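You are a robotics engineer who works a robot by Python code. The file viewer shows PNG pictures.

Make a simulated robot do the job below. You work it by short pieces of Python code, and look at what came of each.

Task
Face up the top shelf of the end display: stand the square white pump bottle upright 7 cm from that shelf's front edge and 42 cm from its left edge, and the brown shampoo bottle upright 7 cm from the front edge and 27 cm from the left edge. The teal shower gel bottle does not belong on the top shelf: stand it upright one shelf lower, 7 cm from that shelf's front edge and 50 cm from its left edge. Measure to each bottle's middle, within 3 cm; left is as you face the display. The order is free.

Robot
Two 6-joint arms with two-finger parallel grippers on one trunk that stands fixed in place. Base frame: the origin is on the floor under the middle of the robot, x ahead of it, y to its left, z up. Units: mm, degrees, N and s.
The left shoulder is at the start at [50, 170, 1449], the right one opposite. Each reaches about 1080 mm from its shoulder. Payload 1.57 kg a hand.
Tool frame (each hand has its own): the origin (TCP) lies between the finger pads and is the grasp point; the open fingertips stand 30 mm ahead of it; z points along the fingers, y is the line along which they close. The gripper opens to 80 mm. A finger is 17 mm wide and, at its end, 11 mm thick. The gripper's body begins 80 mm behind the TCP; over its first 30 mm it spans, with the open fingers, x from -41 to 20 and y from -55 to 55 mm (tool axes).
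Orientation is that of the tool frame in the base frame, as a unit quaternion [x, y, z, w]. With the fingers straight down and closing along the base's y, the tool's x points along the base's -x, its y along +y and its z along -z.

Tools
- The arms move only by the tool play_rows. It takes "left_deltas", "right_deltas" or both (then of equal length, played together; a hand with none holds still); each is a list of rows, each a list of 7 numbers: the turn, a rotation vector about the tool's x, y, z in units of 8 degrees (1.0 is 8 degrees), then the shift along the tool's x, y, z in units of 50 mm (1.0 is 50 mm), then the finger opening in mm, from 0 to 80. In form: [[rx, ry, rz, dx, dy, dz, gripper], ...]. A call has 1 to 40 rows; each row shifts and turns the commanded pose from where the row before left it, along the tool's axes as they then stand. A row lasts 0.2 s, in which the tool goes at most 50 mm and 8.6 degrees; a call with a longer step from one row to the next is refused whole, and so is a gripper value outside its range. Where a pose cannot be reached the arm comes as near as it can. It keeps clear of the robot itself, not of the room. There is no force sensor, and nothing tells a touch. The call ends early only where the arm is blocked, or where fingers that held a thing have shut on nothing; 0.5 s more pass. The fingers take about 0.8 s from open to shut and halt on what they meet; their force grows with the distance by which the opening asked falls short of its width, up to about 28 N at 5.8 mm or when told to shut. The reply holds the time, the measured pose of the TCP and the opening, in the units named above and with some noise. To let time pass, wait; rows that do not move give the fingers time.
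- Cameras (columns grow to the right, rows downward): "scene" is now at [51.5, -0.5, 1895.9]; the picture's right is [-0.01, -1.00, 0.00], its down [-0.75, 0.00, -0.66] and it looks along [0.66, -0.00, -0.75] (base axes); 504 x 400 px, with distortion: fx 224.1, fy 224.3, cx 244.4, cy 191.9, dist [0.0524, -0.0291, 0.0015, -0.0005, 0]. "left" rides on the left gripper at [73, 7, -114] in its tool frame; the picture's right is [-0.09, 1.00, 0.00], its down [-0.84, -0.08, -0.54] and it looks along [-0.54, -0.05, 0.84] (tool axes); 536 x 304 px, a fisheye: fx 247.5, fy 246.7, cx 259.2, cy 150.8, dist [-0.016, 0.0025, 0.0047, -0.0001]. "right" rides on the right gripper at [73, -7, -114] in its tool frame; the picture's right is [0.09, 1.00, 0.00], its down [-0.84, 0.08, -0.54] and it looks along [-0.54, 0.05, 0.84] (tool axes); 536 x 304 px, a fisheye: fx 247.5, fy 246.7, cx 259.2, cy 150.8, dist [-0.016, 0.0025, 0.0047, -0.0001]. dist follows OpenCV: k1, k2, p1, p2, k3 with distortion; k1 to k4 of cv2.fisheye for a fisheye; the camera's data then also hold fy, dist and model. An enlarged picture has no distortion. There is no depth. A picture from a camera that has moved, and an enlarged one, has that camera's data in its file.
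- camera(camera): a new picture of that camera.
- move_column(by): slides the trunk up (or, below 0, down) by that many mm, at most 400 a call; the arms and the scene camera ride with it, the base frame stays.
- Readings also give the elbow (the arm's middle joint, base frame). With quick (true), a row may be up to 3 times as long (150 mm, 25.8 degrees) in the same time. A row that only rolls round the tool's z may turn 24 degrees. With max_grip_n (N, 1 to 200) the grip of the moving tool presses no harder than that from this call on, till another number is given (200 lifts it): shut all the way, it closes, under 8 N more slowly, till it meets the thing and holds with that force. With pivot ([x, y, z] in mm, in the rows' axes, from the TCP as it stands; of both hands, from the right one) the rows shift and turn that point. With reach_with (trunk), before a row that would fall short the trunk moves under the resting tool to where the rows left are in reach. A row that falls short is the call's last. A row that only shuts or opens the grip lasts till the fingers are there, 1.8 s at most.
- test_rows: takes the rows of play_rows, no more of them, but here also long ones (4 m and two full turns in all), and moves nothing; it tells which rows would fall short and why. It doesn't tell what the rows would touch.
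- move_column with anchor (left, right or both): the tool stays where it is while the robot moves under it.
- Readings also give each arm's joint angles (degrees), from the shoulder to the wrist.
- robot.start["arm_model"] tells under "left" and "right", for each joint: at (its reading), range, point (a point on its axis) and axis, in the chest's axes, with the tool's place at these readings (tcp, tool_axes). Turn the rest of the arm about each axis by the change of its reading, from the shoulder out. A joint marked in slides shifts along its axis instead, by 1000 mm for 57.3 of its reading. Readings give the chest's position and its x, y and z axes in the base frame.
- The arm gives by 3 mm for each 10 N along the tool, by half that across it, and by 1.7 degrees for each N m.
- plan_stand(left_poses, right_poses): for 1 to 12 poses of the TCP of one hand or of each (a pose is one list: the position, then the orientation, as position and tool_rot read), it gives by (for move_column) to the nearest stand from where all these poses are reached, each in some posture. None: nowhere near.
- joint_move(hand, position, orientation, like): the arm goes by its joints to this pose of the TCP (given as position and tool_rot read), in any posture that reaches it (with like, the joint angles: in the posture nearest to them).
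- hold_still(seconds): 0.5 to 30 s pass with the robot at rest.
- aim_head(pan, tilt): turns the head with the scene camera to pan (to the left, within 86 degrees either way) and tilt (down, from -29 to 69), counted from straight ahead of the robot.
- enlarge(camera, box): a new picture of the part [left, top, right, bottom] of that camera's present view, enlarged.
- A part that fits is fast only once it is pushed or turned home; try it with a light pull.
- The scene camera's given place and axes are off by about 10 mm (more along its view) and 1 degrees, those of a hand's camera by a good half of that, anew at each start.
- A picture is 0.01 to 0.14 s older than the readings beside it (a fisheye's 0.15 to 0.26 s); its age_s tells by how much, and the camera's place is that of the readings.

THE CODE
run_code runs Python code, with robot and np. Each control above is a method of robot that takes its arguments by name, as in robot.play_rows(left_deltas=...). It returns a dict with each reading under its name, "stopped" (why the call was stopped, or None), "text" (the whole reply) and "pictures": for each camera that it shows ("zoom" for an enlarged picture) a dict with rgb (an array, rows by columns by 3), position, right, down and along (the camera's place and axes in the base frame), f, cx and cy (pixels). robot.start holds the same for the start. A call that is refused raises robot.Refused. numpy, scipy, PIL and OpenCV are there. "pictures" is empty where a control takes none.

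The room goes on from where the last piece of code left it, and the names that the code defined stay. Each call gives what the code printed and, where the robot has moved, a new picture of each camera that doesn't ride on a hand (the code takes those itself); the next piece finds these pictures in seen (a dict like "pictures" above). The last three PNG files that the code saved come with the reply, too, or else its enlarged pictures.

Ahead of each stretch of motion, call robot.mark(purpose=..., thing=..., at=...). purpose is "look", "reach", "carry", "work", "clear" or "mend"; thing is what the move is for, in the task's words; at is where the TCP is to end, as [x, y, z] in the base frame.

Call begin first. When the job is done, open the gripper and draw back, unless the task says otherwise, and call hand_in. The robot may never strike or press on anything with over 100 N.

Request:
begin()

```text
The code runs in /workdir/runs/start0.
t: 0.0
left_position: [793.7, 170.1, 1226.1]
left_tool_rot: [0.0, 1.0, 0.001, 0.001]
left_opening: 80.1
left_joint angles: [0.0, 0.0, 8.9, 10.6, 0.0, -89.8, 0.0]
left_elbow: [691.4, 170.7, 1447.2]
right_position: [793.3, -170.6, 1226.6]
right_tool_rot: [0.0, 1.0, 0.0, 0.0]
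right_opening: 80.0
right_joint angles: [0.0, 0.0, 8.7, 10.8, 0.0, -90.0, 0.0]
right_elbow: [690.7, -169.2, 1449.3]
trunk travel left (down, up): [-954.0, 16.0]
chest position: [2.2, 0.1, 1448.8]
chest axes: [[1.0, 0.0, -0.0018], [0.0, 1.0, 0.0], [0.0018, 0.0, 1.0]]
head pan, tilt: [-0.3, 48.7]
at 0 s; pictures: scene
```

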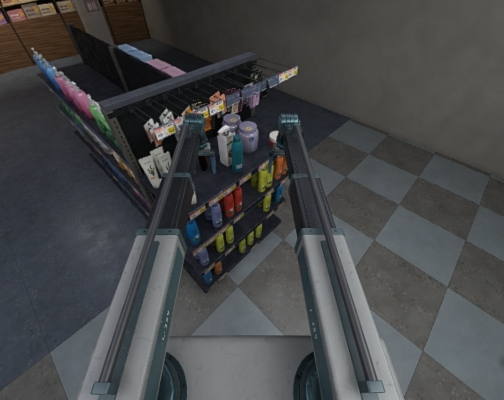

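```python
import json
from PIL import Image
s=robot.start
print({k:v for k,v in s.items() if k not in('pictures','text')})
r=robot.enlarge(camera='scene',box=[130,60,330,220])
Image.fromarray(r['pictures']['zoom']['rgb']).save('a.png')
print({k:v for k,v in r['pictures']['zoom'].items() if k!='rgb'}, r['pictures']['zoom']['rgb'].shape)
r2=robot.camera(camera='left');Image.fromarray(r2['pictures']['left']['rgb']).save('b.png')
r3=robot.camera(camera='right');Image.fromarray(r3['pictures']['right']['rgb']).save('c.png')
print({k:v for k,v in r2['pictures']['left'].items() if k!='rgb'})
```

```text
{'stopped': None, 't': 0.0, 'left_position': [793.7, 170.1, 1226.1], 'left_tool_rot': [0.0, 1.0, 0.001, 0.001], 'left_opening': 80.1, 'left_joint angles': [0.0, 0.0, 8.9, 10.6, 0.0, -89.8, 0.0], 'left_elbow': [691.4, 170.7, 1447.2], 'right_position': [793.3, -170.6, 1226.6], 'right_tool_rot': [0.0, 1.0, 0.0, 0.0], 'right_opening': 80.0, 'right_joint angles': [0.0, 0.0, 8.7, 10.8, 0.0, -90.0, 0.0], 'right_elbow': [690.7, -169.2, 1449.3], 'trunk travel left (down, up)': [-954.0, 16.0], 'chest position': [2.2, 0.1, 1448.8], 'chest axes': [[1.0, 0.0, -0.0018], [0.0, 1.0, 0.0], [0.0018, 0.0, 1.0]], 'head pan, tilt': [-0.3, 48.7], 'arm_model': {'left': {'at': [-0.01, 0.0, 8.95, 10.59, -0.05, -89.82, 0.01], 'range': [[-107.0, 107.0], [0.0, 0.0], [0.0, 14.0], [0.0, 14.0], [-164.0, 164.0], [-115.0, 115.0], [-172.0, 172.0]], 'point': [[47.6, 170.0, -109.2], [47.4, 170.0, 0.8], [483.6, 169.9, 1.6], [688.4, 169.8, 1.9], [688.4, 169.8, 1.9], [788.4, 169.8, 2.1], [788.7, 169.9, -62.9]], 'axis': [[-0.0018, 0.0, 1.0], [0.0, 0.0, 0.0], [1.0, -0.0002, 0.0018], [1.0, -0.0002, 0.0018], [-1.0, 0.0002, -0.0018], [-0.0002, -1.0, -0.0009], [-0.005, -0.0009, 1.0]], 'slides': [False, False, True, True, False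, False, False], 'tcp': [789.5, 170.0, -217.9], 'tool_axes': [[-1.0, 0.0, -0.005], [0.0, 1.0, 0.0009], [0.005, 0.0009, -1.0]]}, 'right': {'at': [0.0, 0.01, 8.72, 10.84, 0.0, -89.96, 0.0], 'range': [[-107.0, 107.0], [0.0, 0.0], [0.0, 14.0], [0.0, 14.0], [-164.0, 164.0], [-115.0, 115.0], [-172.0, 172.0]], 'point': [[47.6, -170.0, -109.2], [47.4, -170.0, 0.8], [479.6, -170.0, 1.6], [688.9, -170.0, 1.9], [688.9, -170.0, 1.9], [788.9, -170.0, 2.1], [789.0, -170.0, -62.9]], 'axis': [[0.0018, 0.0, -1.0], [0.0, 0.0, 0.0], [1.0, 0.0, 0.0018], [1.0, 0.0, 0.0018], [1.0, 0.0, 0.0018], [0.0, -1.0, 0.0001], [0.0025, -0.0001, -1.0]], 'slides': [False, False, True, True, False, False, False], 'tcp': [789.4, -170.0, -217.9], 'tool_axes': [[-1.0, 0.0001, -0.0025], [0.0001, 1.0, -0.0001], [0.0025, -0.0001, -1.0]]}}}
{'position': array([ 5.1500e+01, -5.0000e-01,  1.8959e+03]), 'right': array([-0.0059, -1.    ,  0.    ]), 'down': array([-0.752 ,  0.0044, -0.6592]), 'along': array([ 0.6592, -0.0039, -0.752 ]), 'f': 560.1, 'cx': 286.8, 'cy': 325.3, 'age_s': 0.025} (396, 504, 3)
{'position': array([ 720.4,  176.1, 1340. ]), 'right': array([0.094 , 0.9956, 0.0011]), 'down': array([ 0.8361, -0.0795,  0.5428]), 'along': array([ 0.5405, -0.0501, -0.8398]), 'f': 247.5, 'cx': 259.2, 'cy': 150.8, 'fy': 246.7, 'dist': array([-0.016 ,  0.0025,  0.0047, -0.0001]), 'model': 'fisheye', 'age_s': 0.231}
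at 0 s; pictures: a.png, b.png, c.png
```

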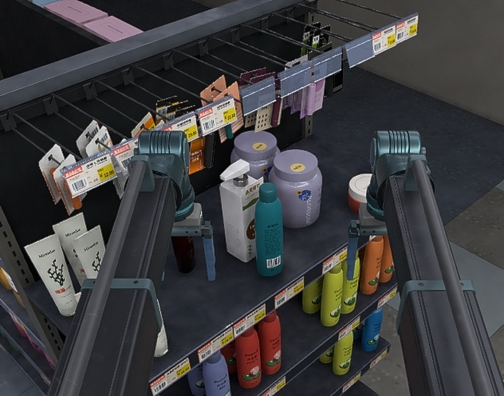

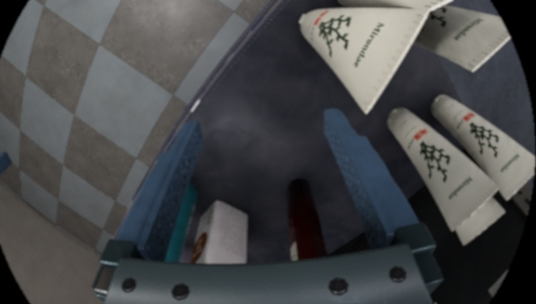

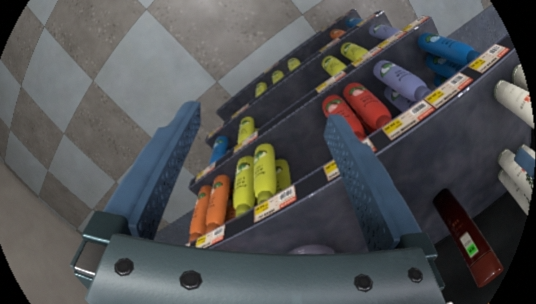

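```python
import cv2, pickle
P={}
def keep(name,p):
    P[name]=p
    return p
def zoom(name,box,cam='scene',save=None,scale=2):
    p=robot.enlarge(camera=cam,box=box)['pictures']['zoom'];P[name]=p
    im=Image.fromarray(p['rgb']); im=im.resize((im.width*scale,im.height*scale),Image.LANCZOS)
    im.save((save or name)+'.png'); return p
P['L0']=r2['pictures']['left'];P['R0']=r3['pictures']['right'];P['S0']=s['pictures']['scene']
print({k:v for k,v in P['S0'].items() if k!='rgb'})
zoom('z1',[190,105,290,185])
zoom('z2',[160,170,260,250])
zoom('z3',[215,135,305,215])
```

```text
{'position': array([ 5.1500e+01, -5.0000e-01,  1.8959e+03]), 'right': array([-0.0059, -1.    ,  0.    ]), 'down': array([-0.752 ,  0.0044, -0.6592]), 'along': array([ 0.6592, -0.0039, -0.752 ]), 'f': 224.1, 'cx': 244.4, 'cy': 191.9, 'fy': 224.3, 'dist': array([ 0.0524, -0.0291,  0.0015, -0.0005,  0.    ]), 'model': 'radial', 'age_s': 0.025}
at 0 s; pictures: z1.png, z2.png, z3.png
```

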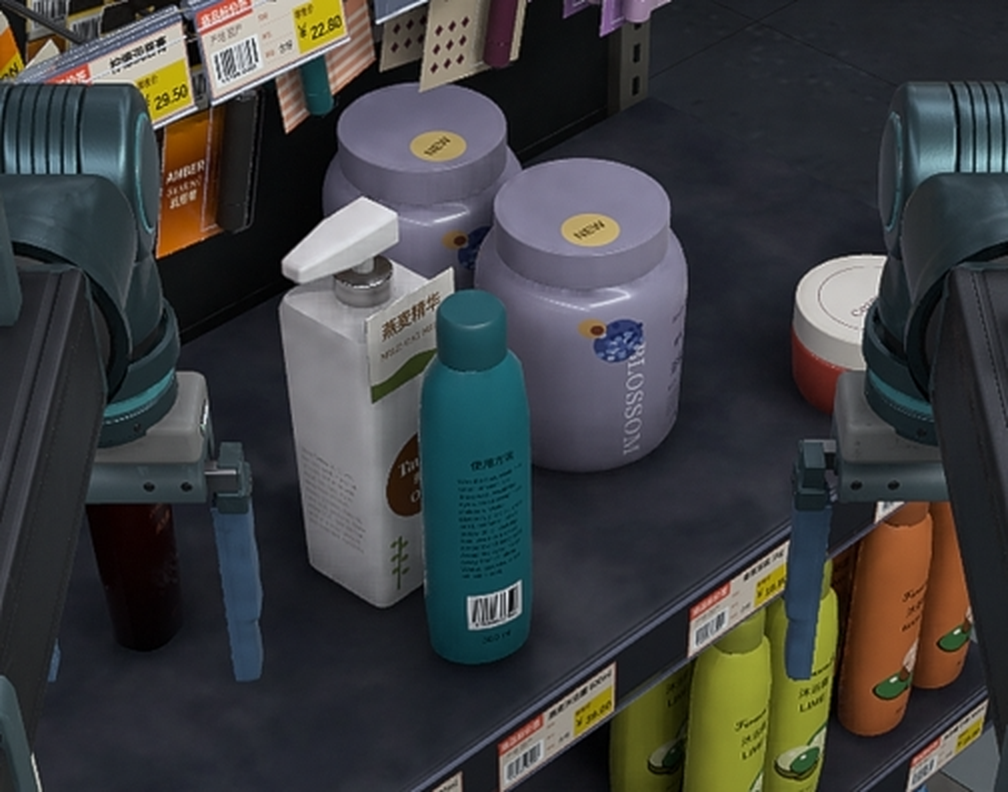

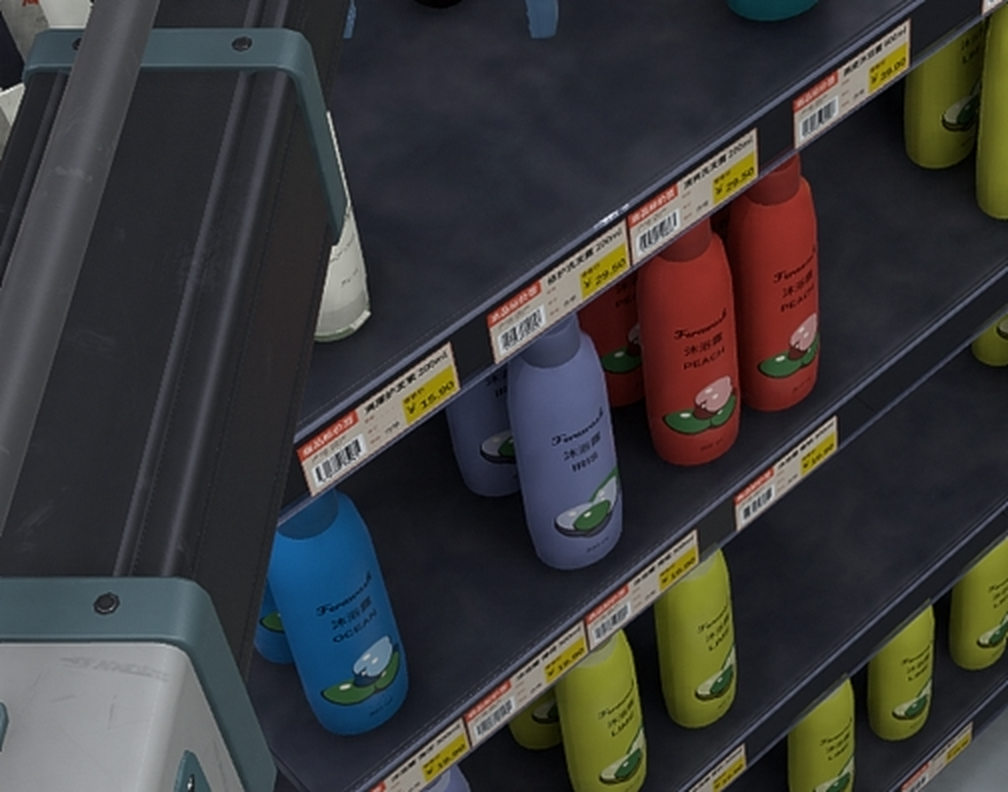

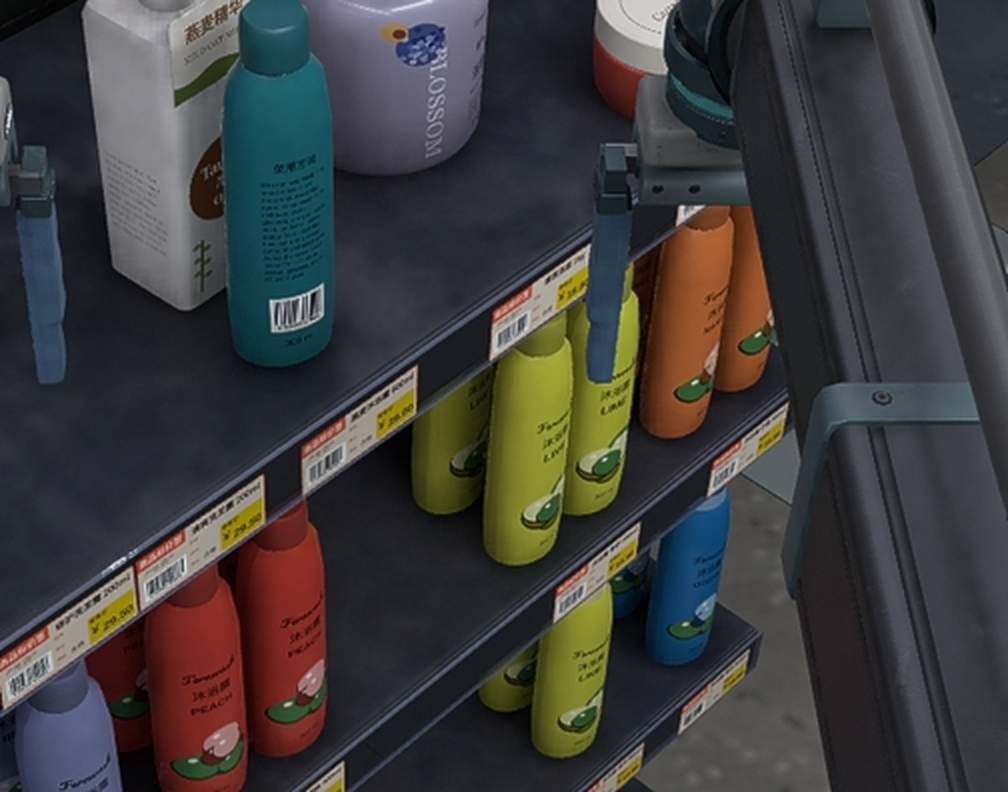

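```python
zoom('zr1',[300,20,536,200],'right')
zoom('zr2',[170,110,400,270],'right')
zoom('zl1',[130,120,390,290],'left')
for n in ['zr1','zr2','zl1']:print({k:v for k,v in P[n].items() if k!='rgb'},P[n]['rgb'].shape)
```

```text
{'position': array([ 720.4, -176. , 1341.8]), 'right': array([-9.200e-02,  9.958e-01,  7.000e-04]), 'down': array([0.8374, 0.077 , 0.5411]), 'along': array([ 0.5388,  0.0504, -0.8409]), 'f': 125.0, 'cx': 267.8, 'cy': 267.8, 'age_s': 0.188} (536, 536, 3)
{'position': array([ 720.4, -176. , 1341.8]), 'right': array([-9.200e-02,  9.958e-01,  7.000e-04]), 'down': array([0.8374, 0.077 , 0.5411]), 'along': array([ 0.5388,  0.0504, -0.8409]), 'f': 475.4, 'cx': 196.9, 'cy': 168.8, 'age_s': 0.188} (536, 536, 3)
{'position': array([ 720.4,  176.1, 1340. ]), 'right': array([0.094 , 0.9956, 0.0011]), 'down': array([ 0.8361, -0.0795,  0.5428]), 'along': array([ 0.5405, -0.0501, -0.8398]), 'f': 400.1, 'cx': 265.7, 'cy': 151.5, 'age_s': 0.231} (536, 536, 3)
at 0 s; pictures: zr1.png, zr2.png, zl1.png
```

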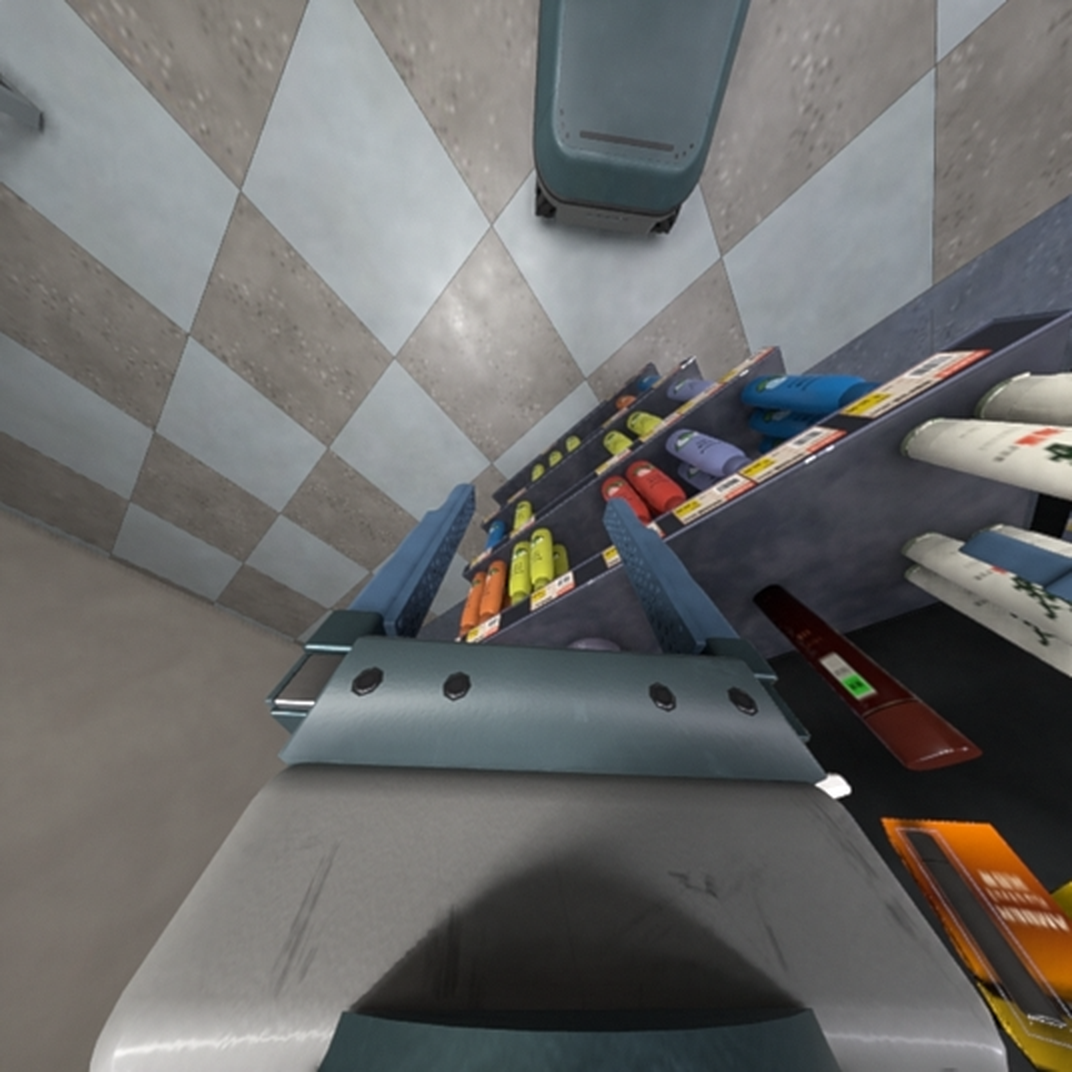

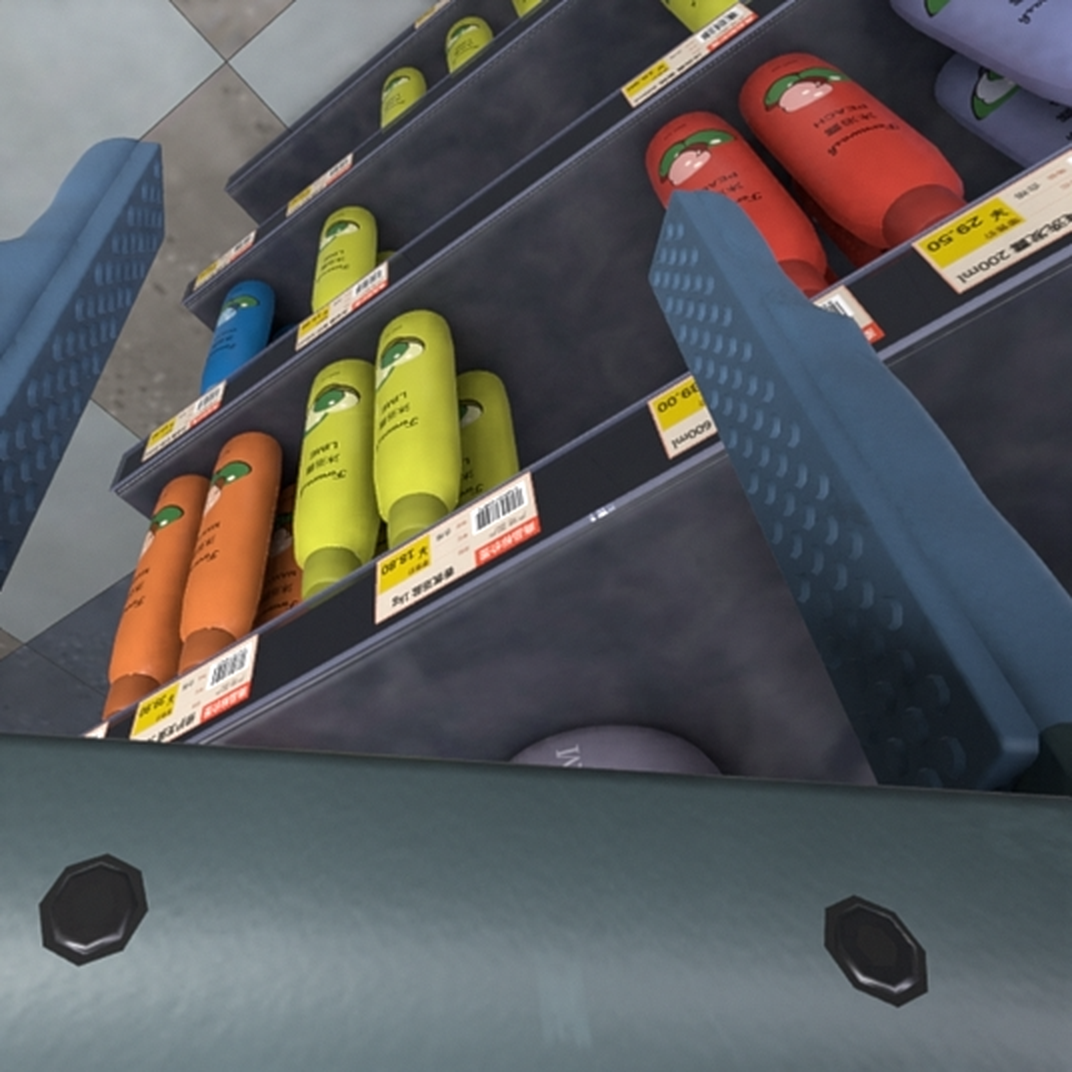

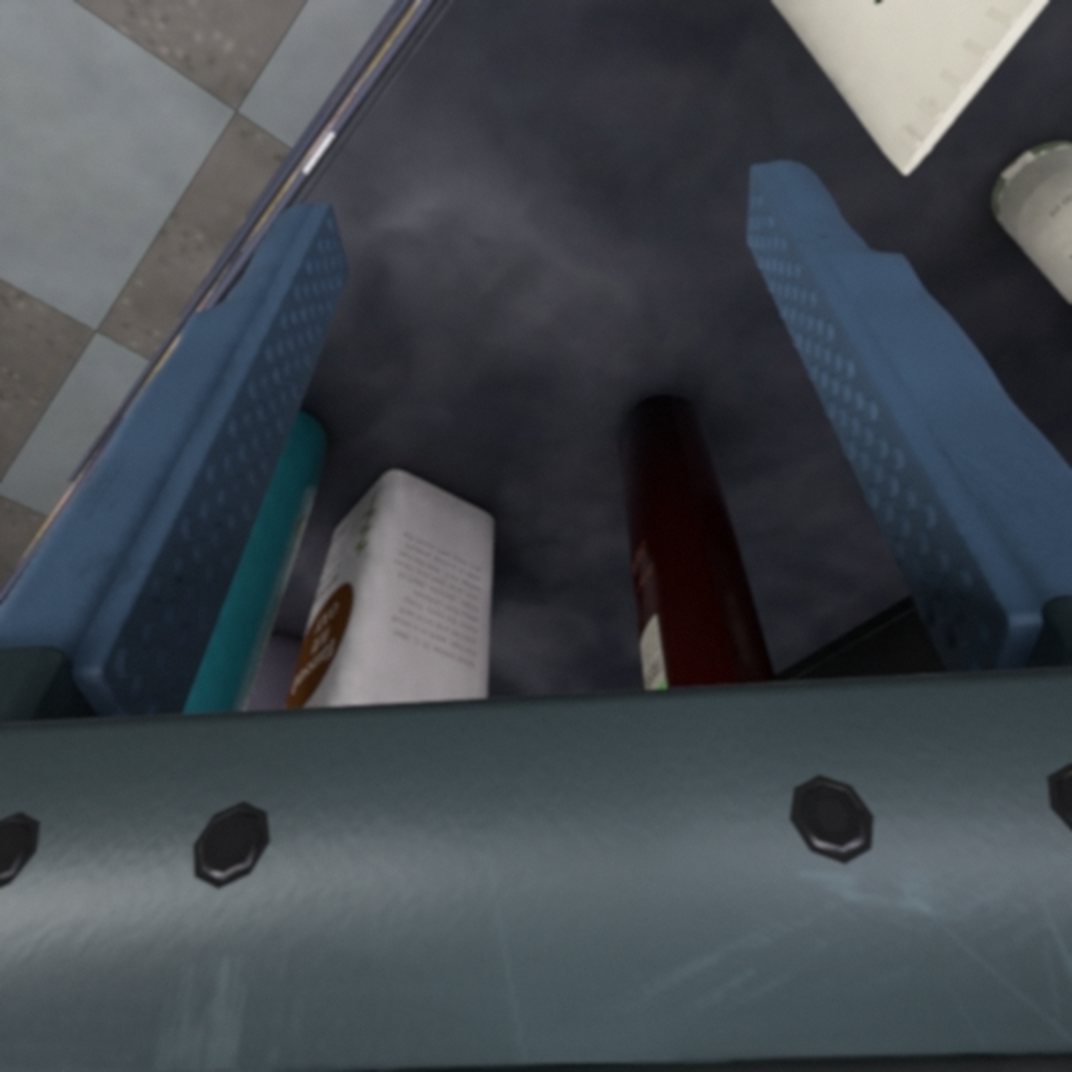

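```python
from scipy.spatial.transform import Rotation as Rot
np.set_printoptions(precision=1,suppress=True,linewidth=150)
def ray(p,uv,sc=2):
    u=(uv[0]+.5)/sc-.5; v=(uv[1]+.5)/sc-.5
    fy=p.get('fy',p['f'])
    K=np.array([[p['f'],0,p['cx']],[0,fy,p['cy']],[0,0,1.]])
    m=p.get('model')
    if m=='fisheye': x,y=cv2.fisheye.undistortPoints(np.array([[[u,v]]],float),K,np.array(p['dist'],float))[0,0]
    elif m: x,y=cv2.undistortPoints(np.array([[[u,v]]],float),K,np.array(p['dist'],float))[0,0]
    else: x,y=(u-p['cx'])/p['f'],(v-p['cy'])/fy
    d=x*p['right']+y*p['down']+p['along']
    return np.array(p['position'],float),d/np.linalg.norm(d)
def proj(p,X,sc=2):
    X=np.atleast_2d(np.array(X,float))-p['position']
    c=np.stack([X@p['right'],X@p['down'],X@p['along']],1)
    fy=p.get('fy',p['f']);K=np.array([[p['f'],0,p['cx']],[0,fy,p['cy']],[0,0,1.]]);m=p.get('model')
    if m=='fisheye': uv=cv2.fisheye.projectPoints(c[None],np.zeros(3),np.zeros(3),K,np.array(p['dist'],float))[0][0]
    elif m: uv=cv2.projectPoints(c,np.zeros(3),np.zeros(3),K,np.array(p['dist'],float))[0][:,0]
    else: uv=np.stack([c[:,0]/c[:,2]*p['f']+p['cx'],c[:,1]/c[:,2]*fy+p['cy']],1)
    return (uv+.5)*sc-.5
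def tri(*obs):
    A=np.zeros((3,3));b=np.zeros(3);rs=[]
    for o in obs:
        c,d=ray(P[o[0]],o[1],*o[2:]);rs.append((c,d));M=np.eye(3)-np.outer(d,d);A+=M;b+=M@c
    X=np.linalg.solve(A,b)
    return X,[round(float(np.linalg.norm(np.cross(X-c,d))),1) for c,d in rs]
def onz(n,uv,z,sc=2):
    c,d=ray(P[n],uv,sc);return c+d*(z-c[2])/d[2]
pairs={'1kg TL':((490,316),(540,531)),'1kg TR':((591,243),(376,623)),'1kg BL':((490,361),(529,472)),
'600 TL':((301,449),(885,335)),'600 TR':((417,366),(669,459)),'600 BL':((304,496),(845,286)),'600 BR':((415,414),(649,402)),
'29 TR':((264,474),(957,293)),'29 BR':((265,522),(913,245)),
's2 TL':((553,590),(388,286)),'s2 TR':((640,522),(296,350)),'s2 BL':((555,623),(387,260))}
for k,(a,b) in pairs.items(): print(k,*tri(('z3',a),('zr2',b)))
print('white corner',*tri(('z1',(383,607)),('zl1',(395,469))))
print('white corner2',*tri(('z1',(311,563)),('zl1',(494,517))))
print('brown',*tri(('z1',(144,640)),('zl1',(663,405)),('zr1',(769,593))))
zoom('z4',[110,40,310,200]);zoom('z5',[160,200,330,340]);zoom('zl2',[300,0,536,250],'left')
```

```text
1kg TL [1009.   -85.4 1028.8] [6.6, 6.6]
1kg TR [1079.1 -151.1 1024.6] [7.3, 7.3]
1kg BL [1008.1  -86.5  992.2] [5.5, 5.5]
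600 TL [ 891.2   23.1 1038.2] [5.1, 5.1]
600 TR [ 959.1  -41.5 1035.5] [5.6, 5.6]
600 BL [ 891.2   22.5 1001.1] [5.3, 5.3]
600 BR [960.  -40.9 995.8] [5.2, 5.2]
29 TR [ 871.4   42.4 1038.9] [4.6, 4.6]
29 BR [ 871.1   43.3 1001.2] [4.7, 4.7]
s2 TL [1092.  -149.3  681.6] [4.0, 4.0]
s2 TR [1170.6 -220.8  666.6] [3.5, 3.5]
s2 BL [1082.1 -151.5  656.4] [4.3, 4.3]
white corner [ 987.9   85.2 1052.5] [5.9, 5.9]
white corner2 [1024.9  128.6 1053.1] [6.0, 6.0]
brown [ 968.4  217.  1051.3] [9.6, 2.3, 9.6]
at 0 s; pictures: z4.png, z5.png, zl2.png
```

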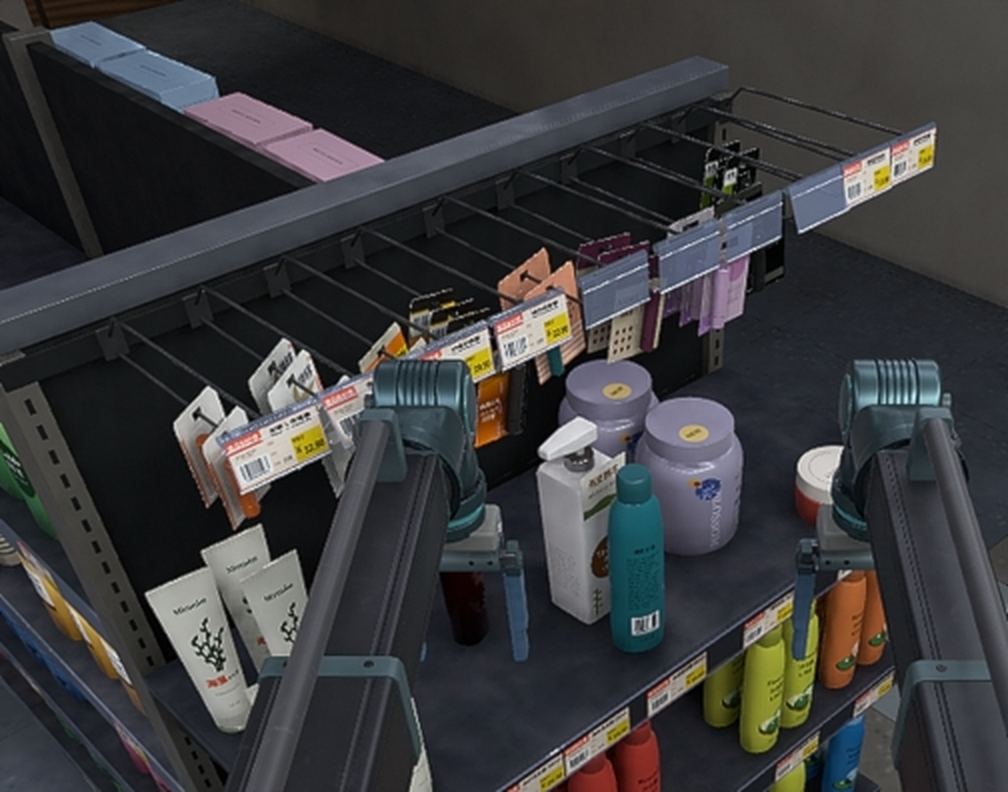

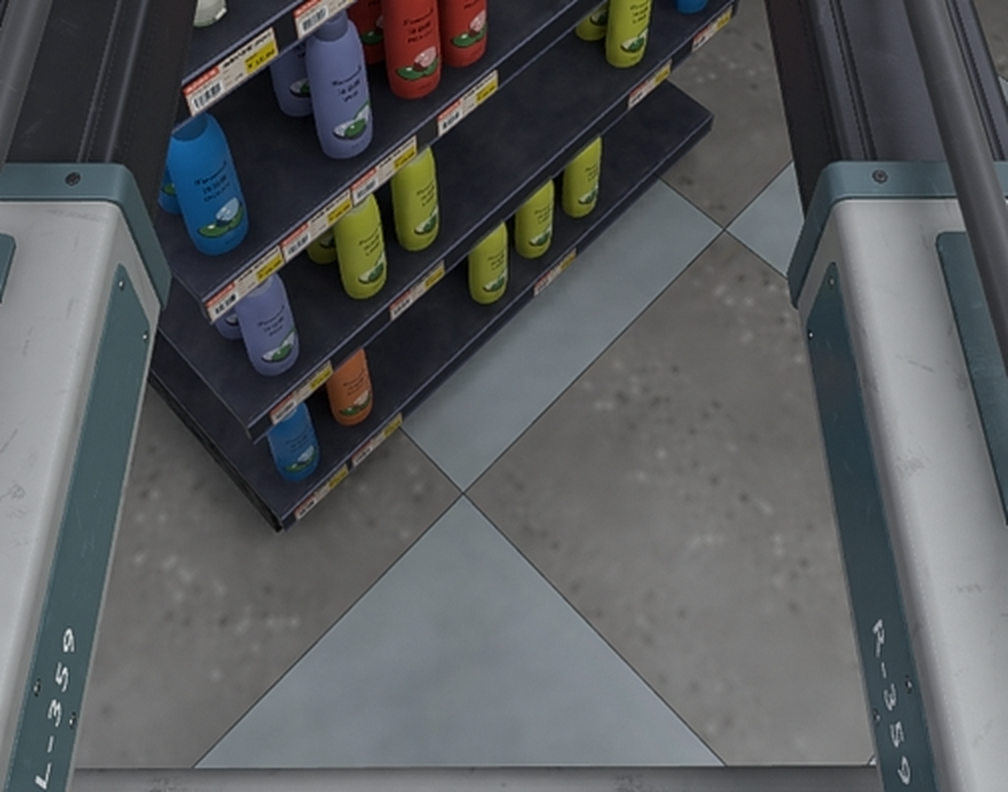

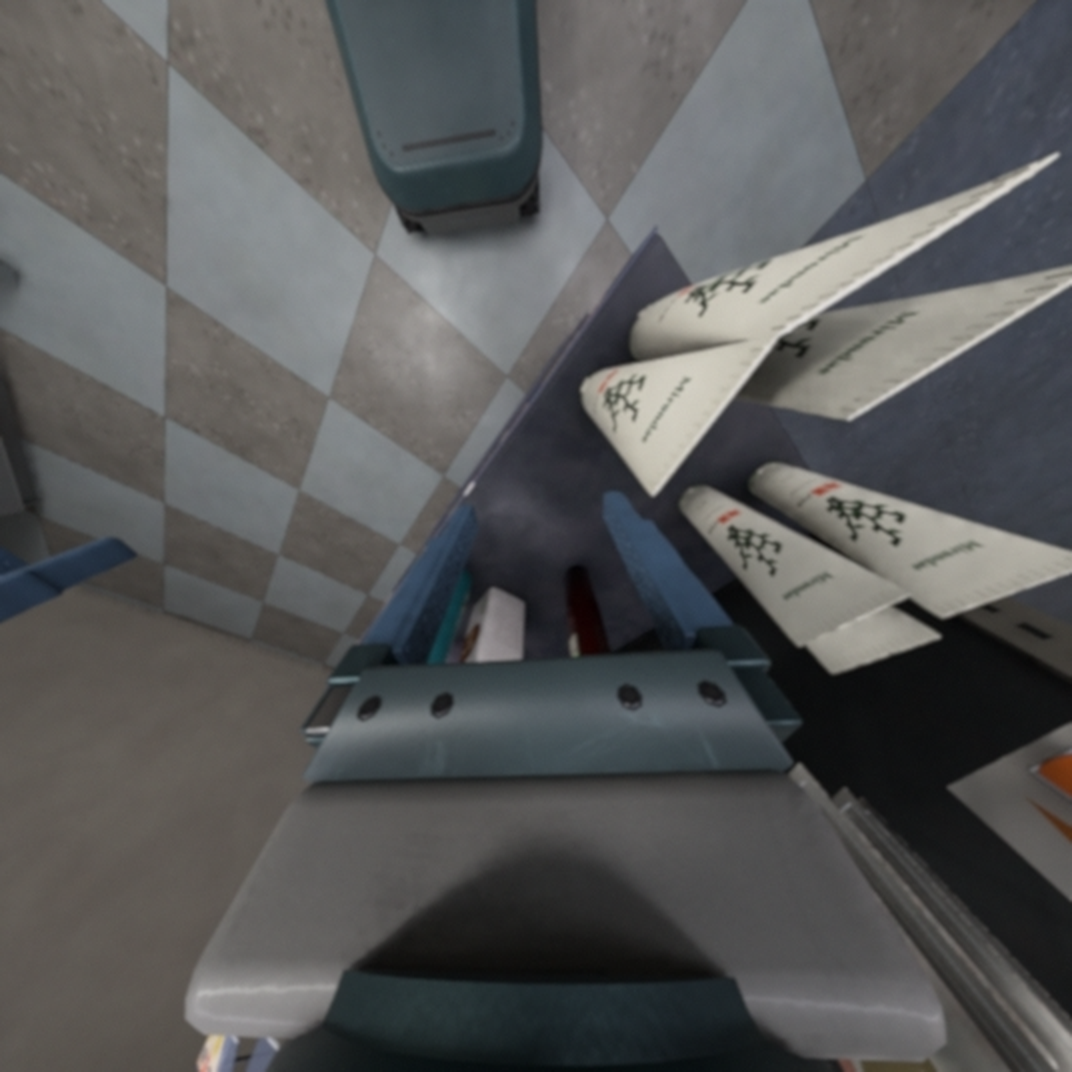

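```python
zoom('z6',[310,110,504,300]);zoom('z7',[350,250,504,400])
fl={'zr1':[(241,193),(493,224),(188,333),(395,358),(153,429),(329,446),(127,500),(279,511),(243,564),(722,256),(586,379),(494,465),(934,68)],
'zl2':[(168,63),(166,286),(165,415),(164,502),(375,255),(331,396),(300,490),(279,553),(609,220),(508,376),(446,476)],
'z5':[(464,493),(725,230)],'zr2':[(227,61)],'zl1':[(237,110),(96,331)]}
for n,l in fl.items():
    for uv in l: print(n,uv,onz(n,uv,0))
```

```text
zr1 (241, 193) [  295.4 -1218.3     0. ]
zr1 (493, 224) [ 286.2 -368.4    0. ]
zr1 (188, 333) [  706.4 -1640.6     0. ]
zr1 (395, 358) [ 714.  -795.6    0. ]
zr1 (153, 429) [ 1121.6 -2061.1     0. ]
zr1 (329, 446) [ 1125.9 -1214.6     0. ]
zr1 (127, 500) [ 1549.3 -2494.9     0. ]
zr1 (279, 511) [ 1543.1 -1645.8     0. ]
zr1 (243, 564) [ 1991.4 -2079.6     0. ]
zr1 (722, 256) [286.5 477.5  -0. ]
zr1 (586, 379) [713.8  52.2   0. ]
zr1 (494, 465) [1146.8 -363.7    0. ]
zr1 (934, 68) [-130.9  903.8    0. ]
zl2 (168, 63) [-125.9 -803.2    0. ]
zl2 (166, 286) [  299.3 -1222.      0. ]
zl2 (165, 415) [  715.5 -1631.2     0. ]
zl2 (164, 502) [ 1139.8 -2050.4     0. ]
zl2 (375, 255) [ 295.4 -380.2    0. ]
zl2 (331, 396) [ 714.4 -786.4    0. ]
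zl2 (300, 490) [ 1144.1 -1213.4     0. ]
zl2 (279, 553) [ 1554.1 -1622.3     0. ]
zl2 (609, 220) [290.7 475.3   0. ]
zl2 (508, 376) [714.2  50.7   0. ]
zl2 (446, 476) [1142.3 -362.     0. ]
z5 (464, 493) [690.9  47.8   0. ]
z5 (725, 230) [1109.3 -375.6    0. ]
zr2 (227, 61) [1138.1 -373.8    0. ]
zl1 (237, 110) [1139.3 -372.6    0. ]
zl1 (96, 331) [1565.1 -794.4    0. ]
at 0 s; pictures: z6.png, z7.png
```

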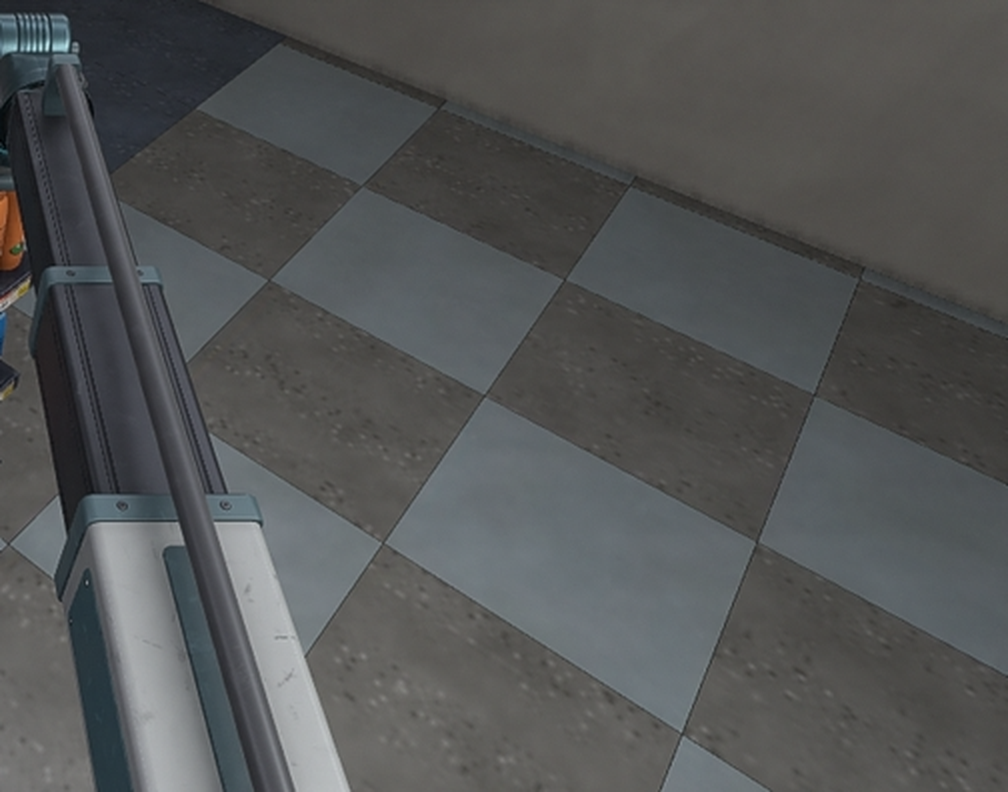

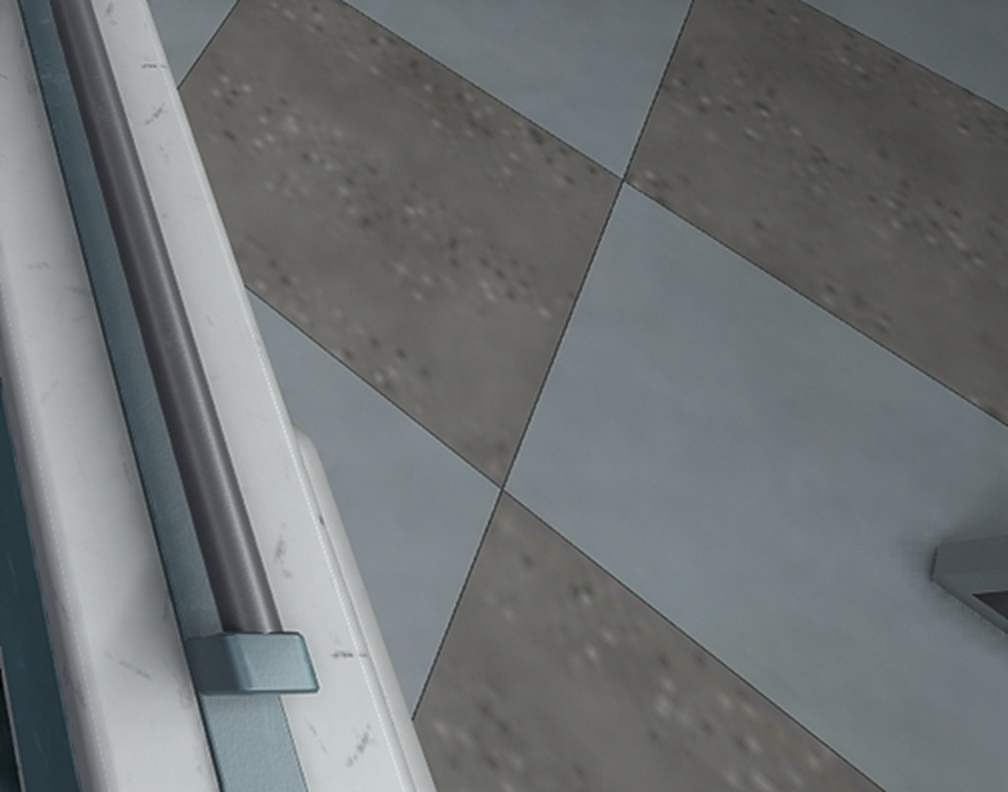

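```python
from scipy.optimize import least_squares
fl['z6']=[(362,187),(271,280),(566,280),(486,396),(384,543),(815,395),(757,542),(682,735),(9,544)]
fl['z7']=[(624,181),(502,489)]
camof={n:('left' if n.startswith('zl') or n=='L0' else 'right' if n.startswith('zr') or n=='R0' else 'scene') for n in P}
RAW={n:dict(p) for n,p in P.items()}
def corr(p,c):
    R=np.stack([p['right'],p['down'],p['along']],1)
    R2=R@Rot.from_rotvec(np.radians(c[3:6])).as_matrix()
    q=dict(p);q['position']=np.array(p['position'])+R@c[:3];q['right'],q['down'],q['along']=R2.T
    return q
g0=np.array([714,50.]);e1=np.array([1,-1])/2**.5;e2=np.array([1,1])/2**.5
gobs=[]
for n,l in fl.items():
    for uv in l:
        X=onz(n,uv,0)[:2]-g0; gobs.append((n,uv,round(X@e1/600),round(X@e2/600)))
pts={k:[('z3',a),('zr2',b)] for k,(a,b) in pairs.items()}
pts['wc1']=[('z1',(383,607)),('zl1',(395,469))]
pts['wc2']=[('z1',(311,563)),('zl1',(494,517))]
pts['15 TL']=[('z2',(296,447)),('zr1',(991,351))]
pts['15 TR']=[('z2',(451,343)),('zr1',(873,419))]
pts['15 BL']=[('z2',(311,497)),('zr1',(937,351))]
pts['15 BR']=[('z2',(458,392)),('zr1',(840,412))]
pts['29a TL']=[('z2',(488,317)),('zr1',(847,434))]
pts['29a BL']=[('z2',(495,364)),('zr1',(817,425))]
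def toolpose(r,h): return np.array(r[h+'_position'],float),Rot.from_quat(r[h+'_tool_rot']).as_matrix()
pl,Rl=toolpose(s,'left');pr,Rr=toolpose(s,'right')
for n,(p_,R_) in (('zr2',(pr,Rr)),('zl1',(pl,Rl)),('z1',(pl,Rl)),('z1',(pr,Rr))):
    print(n,[proj(P[n],p_+R_@np.array([x,y,30]))[0] for x in(8.5,-8.5) for y in(-40,40)])
keys=list(pts);X0=np.concatenate([tri(*pts[k])[0] for k in keys])
ci={'scene':0,'left':6,'right':12}
def res(x):
    C={n:corr(RAW[n],x[ci[camof[n]]:][:6]) for n in RAW}
    r=[]
    a=np.radians(x[20]);E1=np.array([np.cos(a),np.sin(a)]);E2=np.array([-np.sin(a),np.cos(a)])
    for n,uv,i,j in gobs:
        X=np.r_[x[18:20]+x[21]*(i*E1+j*E2),0];r+=list((proj(C[n],X)[0]-uv)/1.5)
    for m,k in enumerate(keys):
        X=x[23+3*m:26+3*m]
        for n,uv in pts[k]: r+=list((proj(C[n],X)[0]-uv)/2)
        if ' T' in k and not k.startswith('s2'): r.append((X[2]-x[22])/.5)
    r+=list(x[0:3]/[7,7,12])+list(x[3:6]/.7)+list(x[6:9]/4)+list(x[9:12]/.4)+list(x[12:15]/4)+list(x[15:18]/.4)
    r.append((x[21]-600)/1)
    return np.array(r)
o=least_squares(res,np.r_[np.zeros(18),714,50,-45,600,1045,X0])
np.set_printoptions(precision=2)
print(o.x[:18].reshape(3,6),o.x[18:23],np.sqrt(np.mean(o.fun**2)),np.abs(o.fun).max())
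for m,k in enumerate(keys):print(k,o.x[23+3*m:26+3*m])
```

```text
zr2 [array([146.1, 170.7]), array([628.5, 211.7]), array([150.9, 262.4]), array([606.9, 299.1])]
zl1 [array([330.7, 201. ]), array([738.8, 165.7]), array([349.3, 274.6]), array([735. , 243.1])]
z1 [array([249.6, 661.6]), array([ 72.6, 662. ]), array([252.7, 635.8]), array([ 77.6, 636.2])]
z1 [array([1002.4,  658.3]), array([825.8, 659. ]), array([997.2, 632.6]), array([822.5, 633.3])]
[[ 4.43  3.87 -3.06  0.67 -0.05  0.03]
 [ 0.47 -0.67 -2.55  0.07 -0.38  0.21]
 [ 0.51  1.68  3.18  0.38 -0.19 -0.19]] [ 709.69   45.38  -45.16  600.03 1047.66] 0.4908285598277205 2.200324658166172
1kg TL [ 996.87  -89.53 1047.62]
1kg TR [1059.85 -152.62 1047.62]
1kg BL [ 994.45  -90.76 1013.66]
600 TL [ 889.78   17.7  1047.7 ]
600 TR [ 954.11  -45.99 1047.72]
600 BL [ 888.86   16.69 1012.77]
600 BR [ 952.25  -46.17 1012.37]
29 TR [ 870.66   36.77 1047.67]
29 BR [ 869.8    37.39 1011.6 ]
s2 TL [1061.34 -150.45  735.28]
s2 TR [1117.31 -214.81  744.14]
s2 BL [1053.2  -152.6   709.88]
wc1 [ 986.08   82.74 1061.33]
wc2 [1025.37  125.7  1059.92]
15 TL [ 664.06  248.18 1047.67]
15 TR [ 726.69  182.86 1047.65]
15 BL [ 662.07  247.54 1009.6 ]
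15 BR [ 724.45  183.87 1011.09]
29a TL [ 743.02  166.5  1047.65]
29a BL [ 741.05  166.83 1012.11]
at 0 s; pictures: none, as the robot has not moved
```

```python
fobs=[('zr2',pr,Rr,1,-1,(160,143)),('zr2',pr,Rr,1,1,(672,193)),('zr2',pr,Rr,-1,-1,(165,235)),('zr2',pr,Rr,-1,1,(648,275)),
('zl1',pl,Rl,1,-1,(332,205)),('zl1',pl,Rl,1,1,(752,165)),('zl1',pl,Rl,-1,-1,(349,272)),('zl1',pl,Rl,-1,1,(748,243)),
('z1',pl,Rl,1,-1,(236,679)),('z1',pr,Rr,1,1,(811,677))]
def res2(x):
    r=list(res(x[:-3]));g=x[-3:]
    for n,p_,R_,sx,sy,uv in fobs:
        c=corr(RAW[n],x[ci[camof[n]]:][:6]); r+=list((proj(c,p_+R_@(g*[sx,sy,1]))[0]-uv)/3)
    r+=list((g-[8.5,40.5,30])/1)
    return np.array(r)
o2=least_squares(res2,np.r_[o.x,8.5,40.5,30])
print(o2.x[:18].reshape(3,6),o2.x[18:23],o2.x[-3:],np.sqrt(np.mean(o2.fun**2)),np.abs(o2.fun).max())
for m,k in enumerate(keys):print(k,o2.x[23+3*m:26+3*m])
CAL={c:o2.x[i:i+6] for c,i in ci.items()}
for n in RAW:P[n]=corr(RAW[n],CAL[camof[n]])
def zoom(name,box,cam='scene',scale=2,gamma=1.0,save=True):
    p=robot.enlarge(camera=cam,box=box)['pictures']['zoom'];RAW[name]=p;camof[name]=cam;P[name]=corr(p,CAL[cam])
    if save: show(name,scale=scale,gamma=gamma)
    return P[name]
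def show(name,scale=2,gamma=1.0,lines=(),dots=()):
    a=(255*(P[name]['rgb']/255.)**gamma).astype(np.uint8)
    im=Image.fromarray(a); im=np.array(im.resize((im.width*scale,im.height*scale),Image.LANCZOS))
    for l in lines:
        uv=proj(P[name],l,scale);cv2.polylines(im,[np.round(uv).astype(np.int32)],False,(0,255,0),1,cv2.LINE_AA)
    for d in dots:
        uv=proj(P[name],d,scale)[0];cv2.circle(im,tuple(int(round(v)) for v in uv),3,(255,0,255),-1)
    Image.fromarray(im).save(name+'.png')
def snap(name,cam,**k):
    p=robot.camera(camera=cam)['pictures'][cam];RAW[name]=p;camof[name]=cam;P[name]=corr(p,CAL[cam]);show(name,**k)
print('top corner L',[onz('zl2',(656,228),z) for z in (1050,1060)])
print('s2 corner L',tri(('z5',(203,301)),('zr1',(779,347))))
print('s2 corner R',[onz('zr2',(111,490),z) for z in (740,750)])
print('brown',*tri(('z1',(144,640)),('zl1',(663,405)),('zr1',(769,593))))
zoom('z8',[170,225,230,275],gamma=.6);zoom('zr3',[400,160,520,300],'right',gamma=.6);zoom('zr4',[350,0,470,120],'right',gamma=.6)
```

```text
[[ 8.34  2.98  0.24  0.68 -0.08 -0.09]
 [-0.09  0.27  0.97  0.05 -0.42  0.03]
 [-4.17  4.63  6.54  0.44 -0.12 -0.32]] [ 712.62   40.98  -45.03  599.94 1044.75] [ 7.92 40.78 29.62] 0.5206218983637978 2.2752798280442526
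1kg TL [1002.16  -92.69 1044.68]
1kg TR [1065.48 -155.85 1044.69]
1kg BL [1000.84  -93.77 1009.31]
600 TL [ 894.4    14.69 1044.76]
600 TR [ 959.13  -49.09 1044.78]
600 BL [ 893.64   13.78 1009.38]
600 BR [ 957.84  -49.11 1008.51]
29 TR [ 875.15   33.79 1044.74]
29 BR [ 874.35   34.47 1008.33]
s2 TL [1066.77 -153.82  731.38]
s2 TR [1123.21 -218.27  740.11]
s2 BL [1058.44 -156.    706.14]
wc1 [ 992.85   80.5  1055.52]
wc2 [1034.07  123.92 1052.59]
15 TL [ 667.07  245.11 1044.84]
15 TR [ 730.12  179.84 1044.77]
15 BL [ 665.04  244.24 1007.11]
15 BR [ 727.78  180.72 1008.4 ]
29a TL [ 746.55  163.49 1044.76]
29a BL [ 744.5   163.71 1009.36]
top corner L [array([ 635.93,  275.25, 1050.  ]), array([ 638.88,  271.82, 1060.  ])]
s2 corner L (array([634.96, 275.54, 741.08]), [1.0, 1.0])
s2 corner R [array([1277.24, -365.58,  740.  ]), array([1268.07, -362.47,  750.  ])]
brown [ 975.23  212.84 1048.7 ] [0.9, 4.1, 4.7]
at 0 s; pictures: z8.png, zr3.png, zr4.png
```

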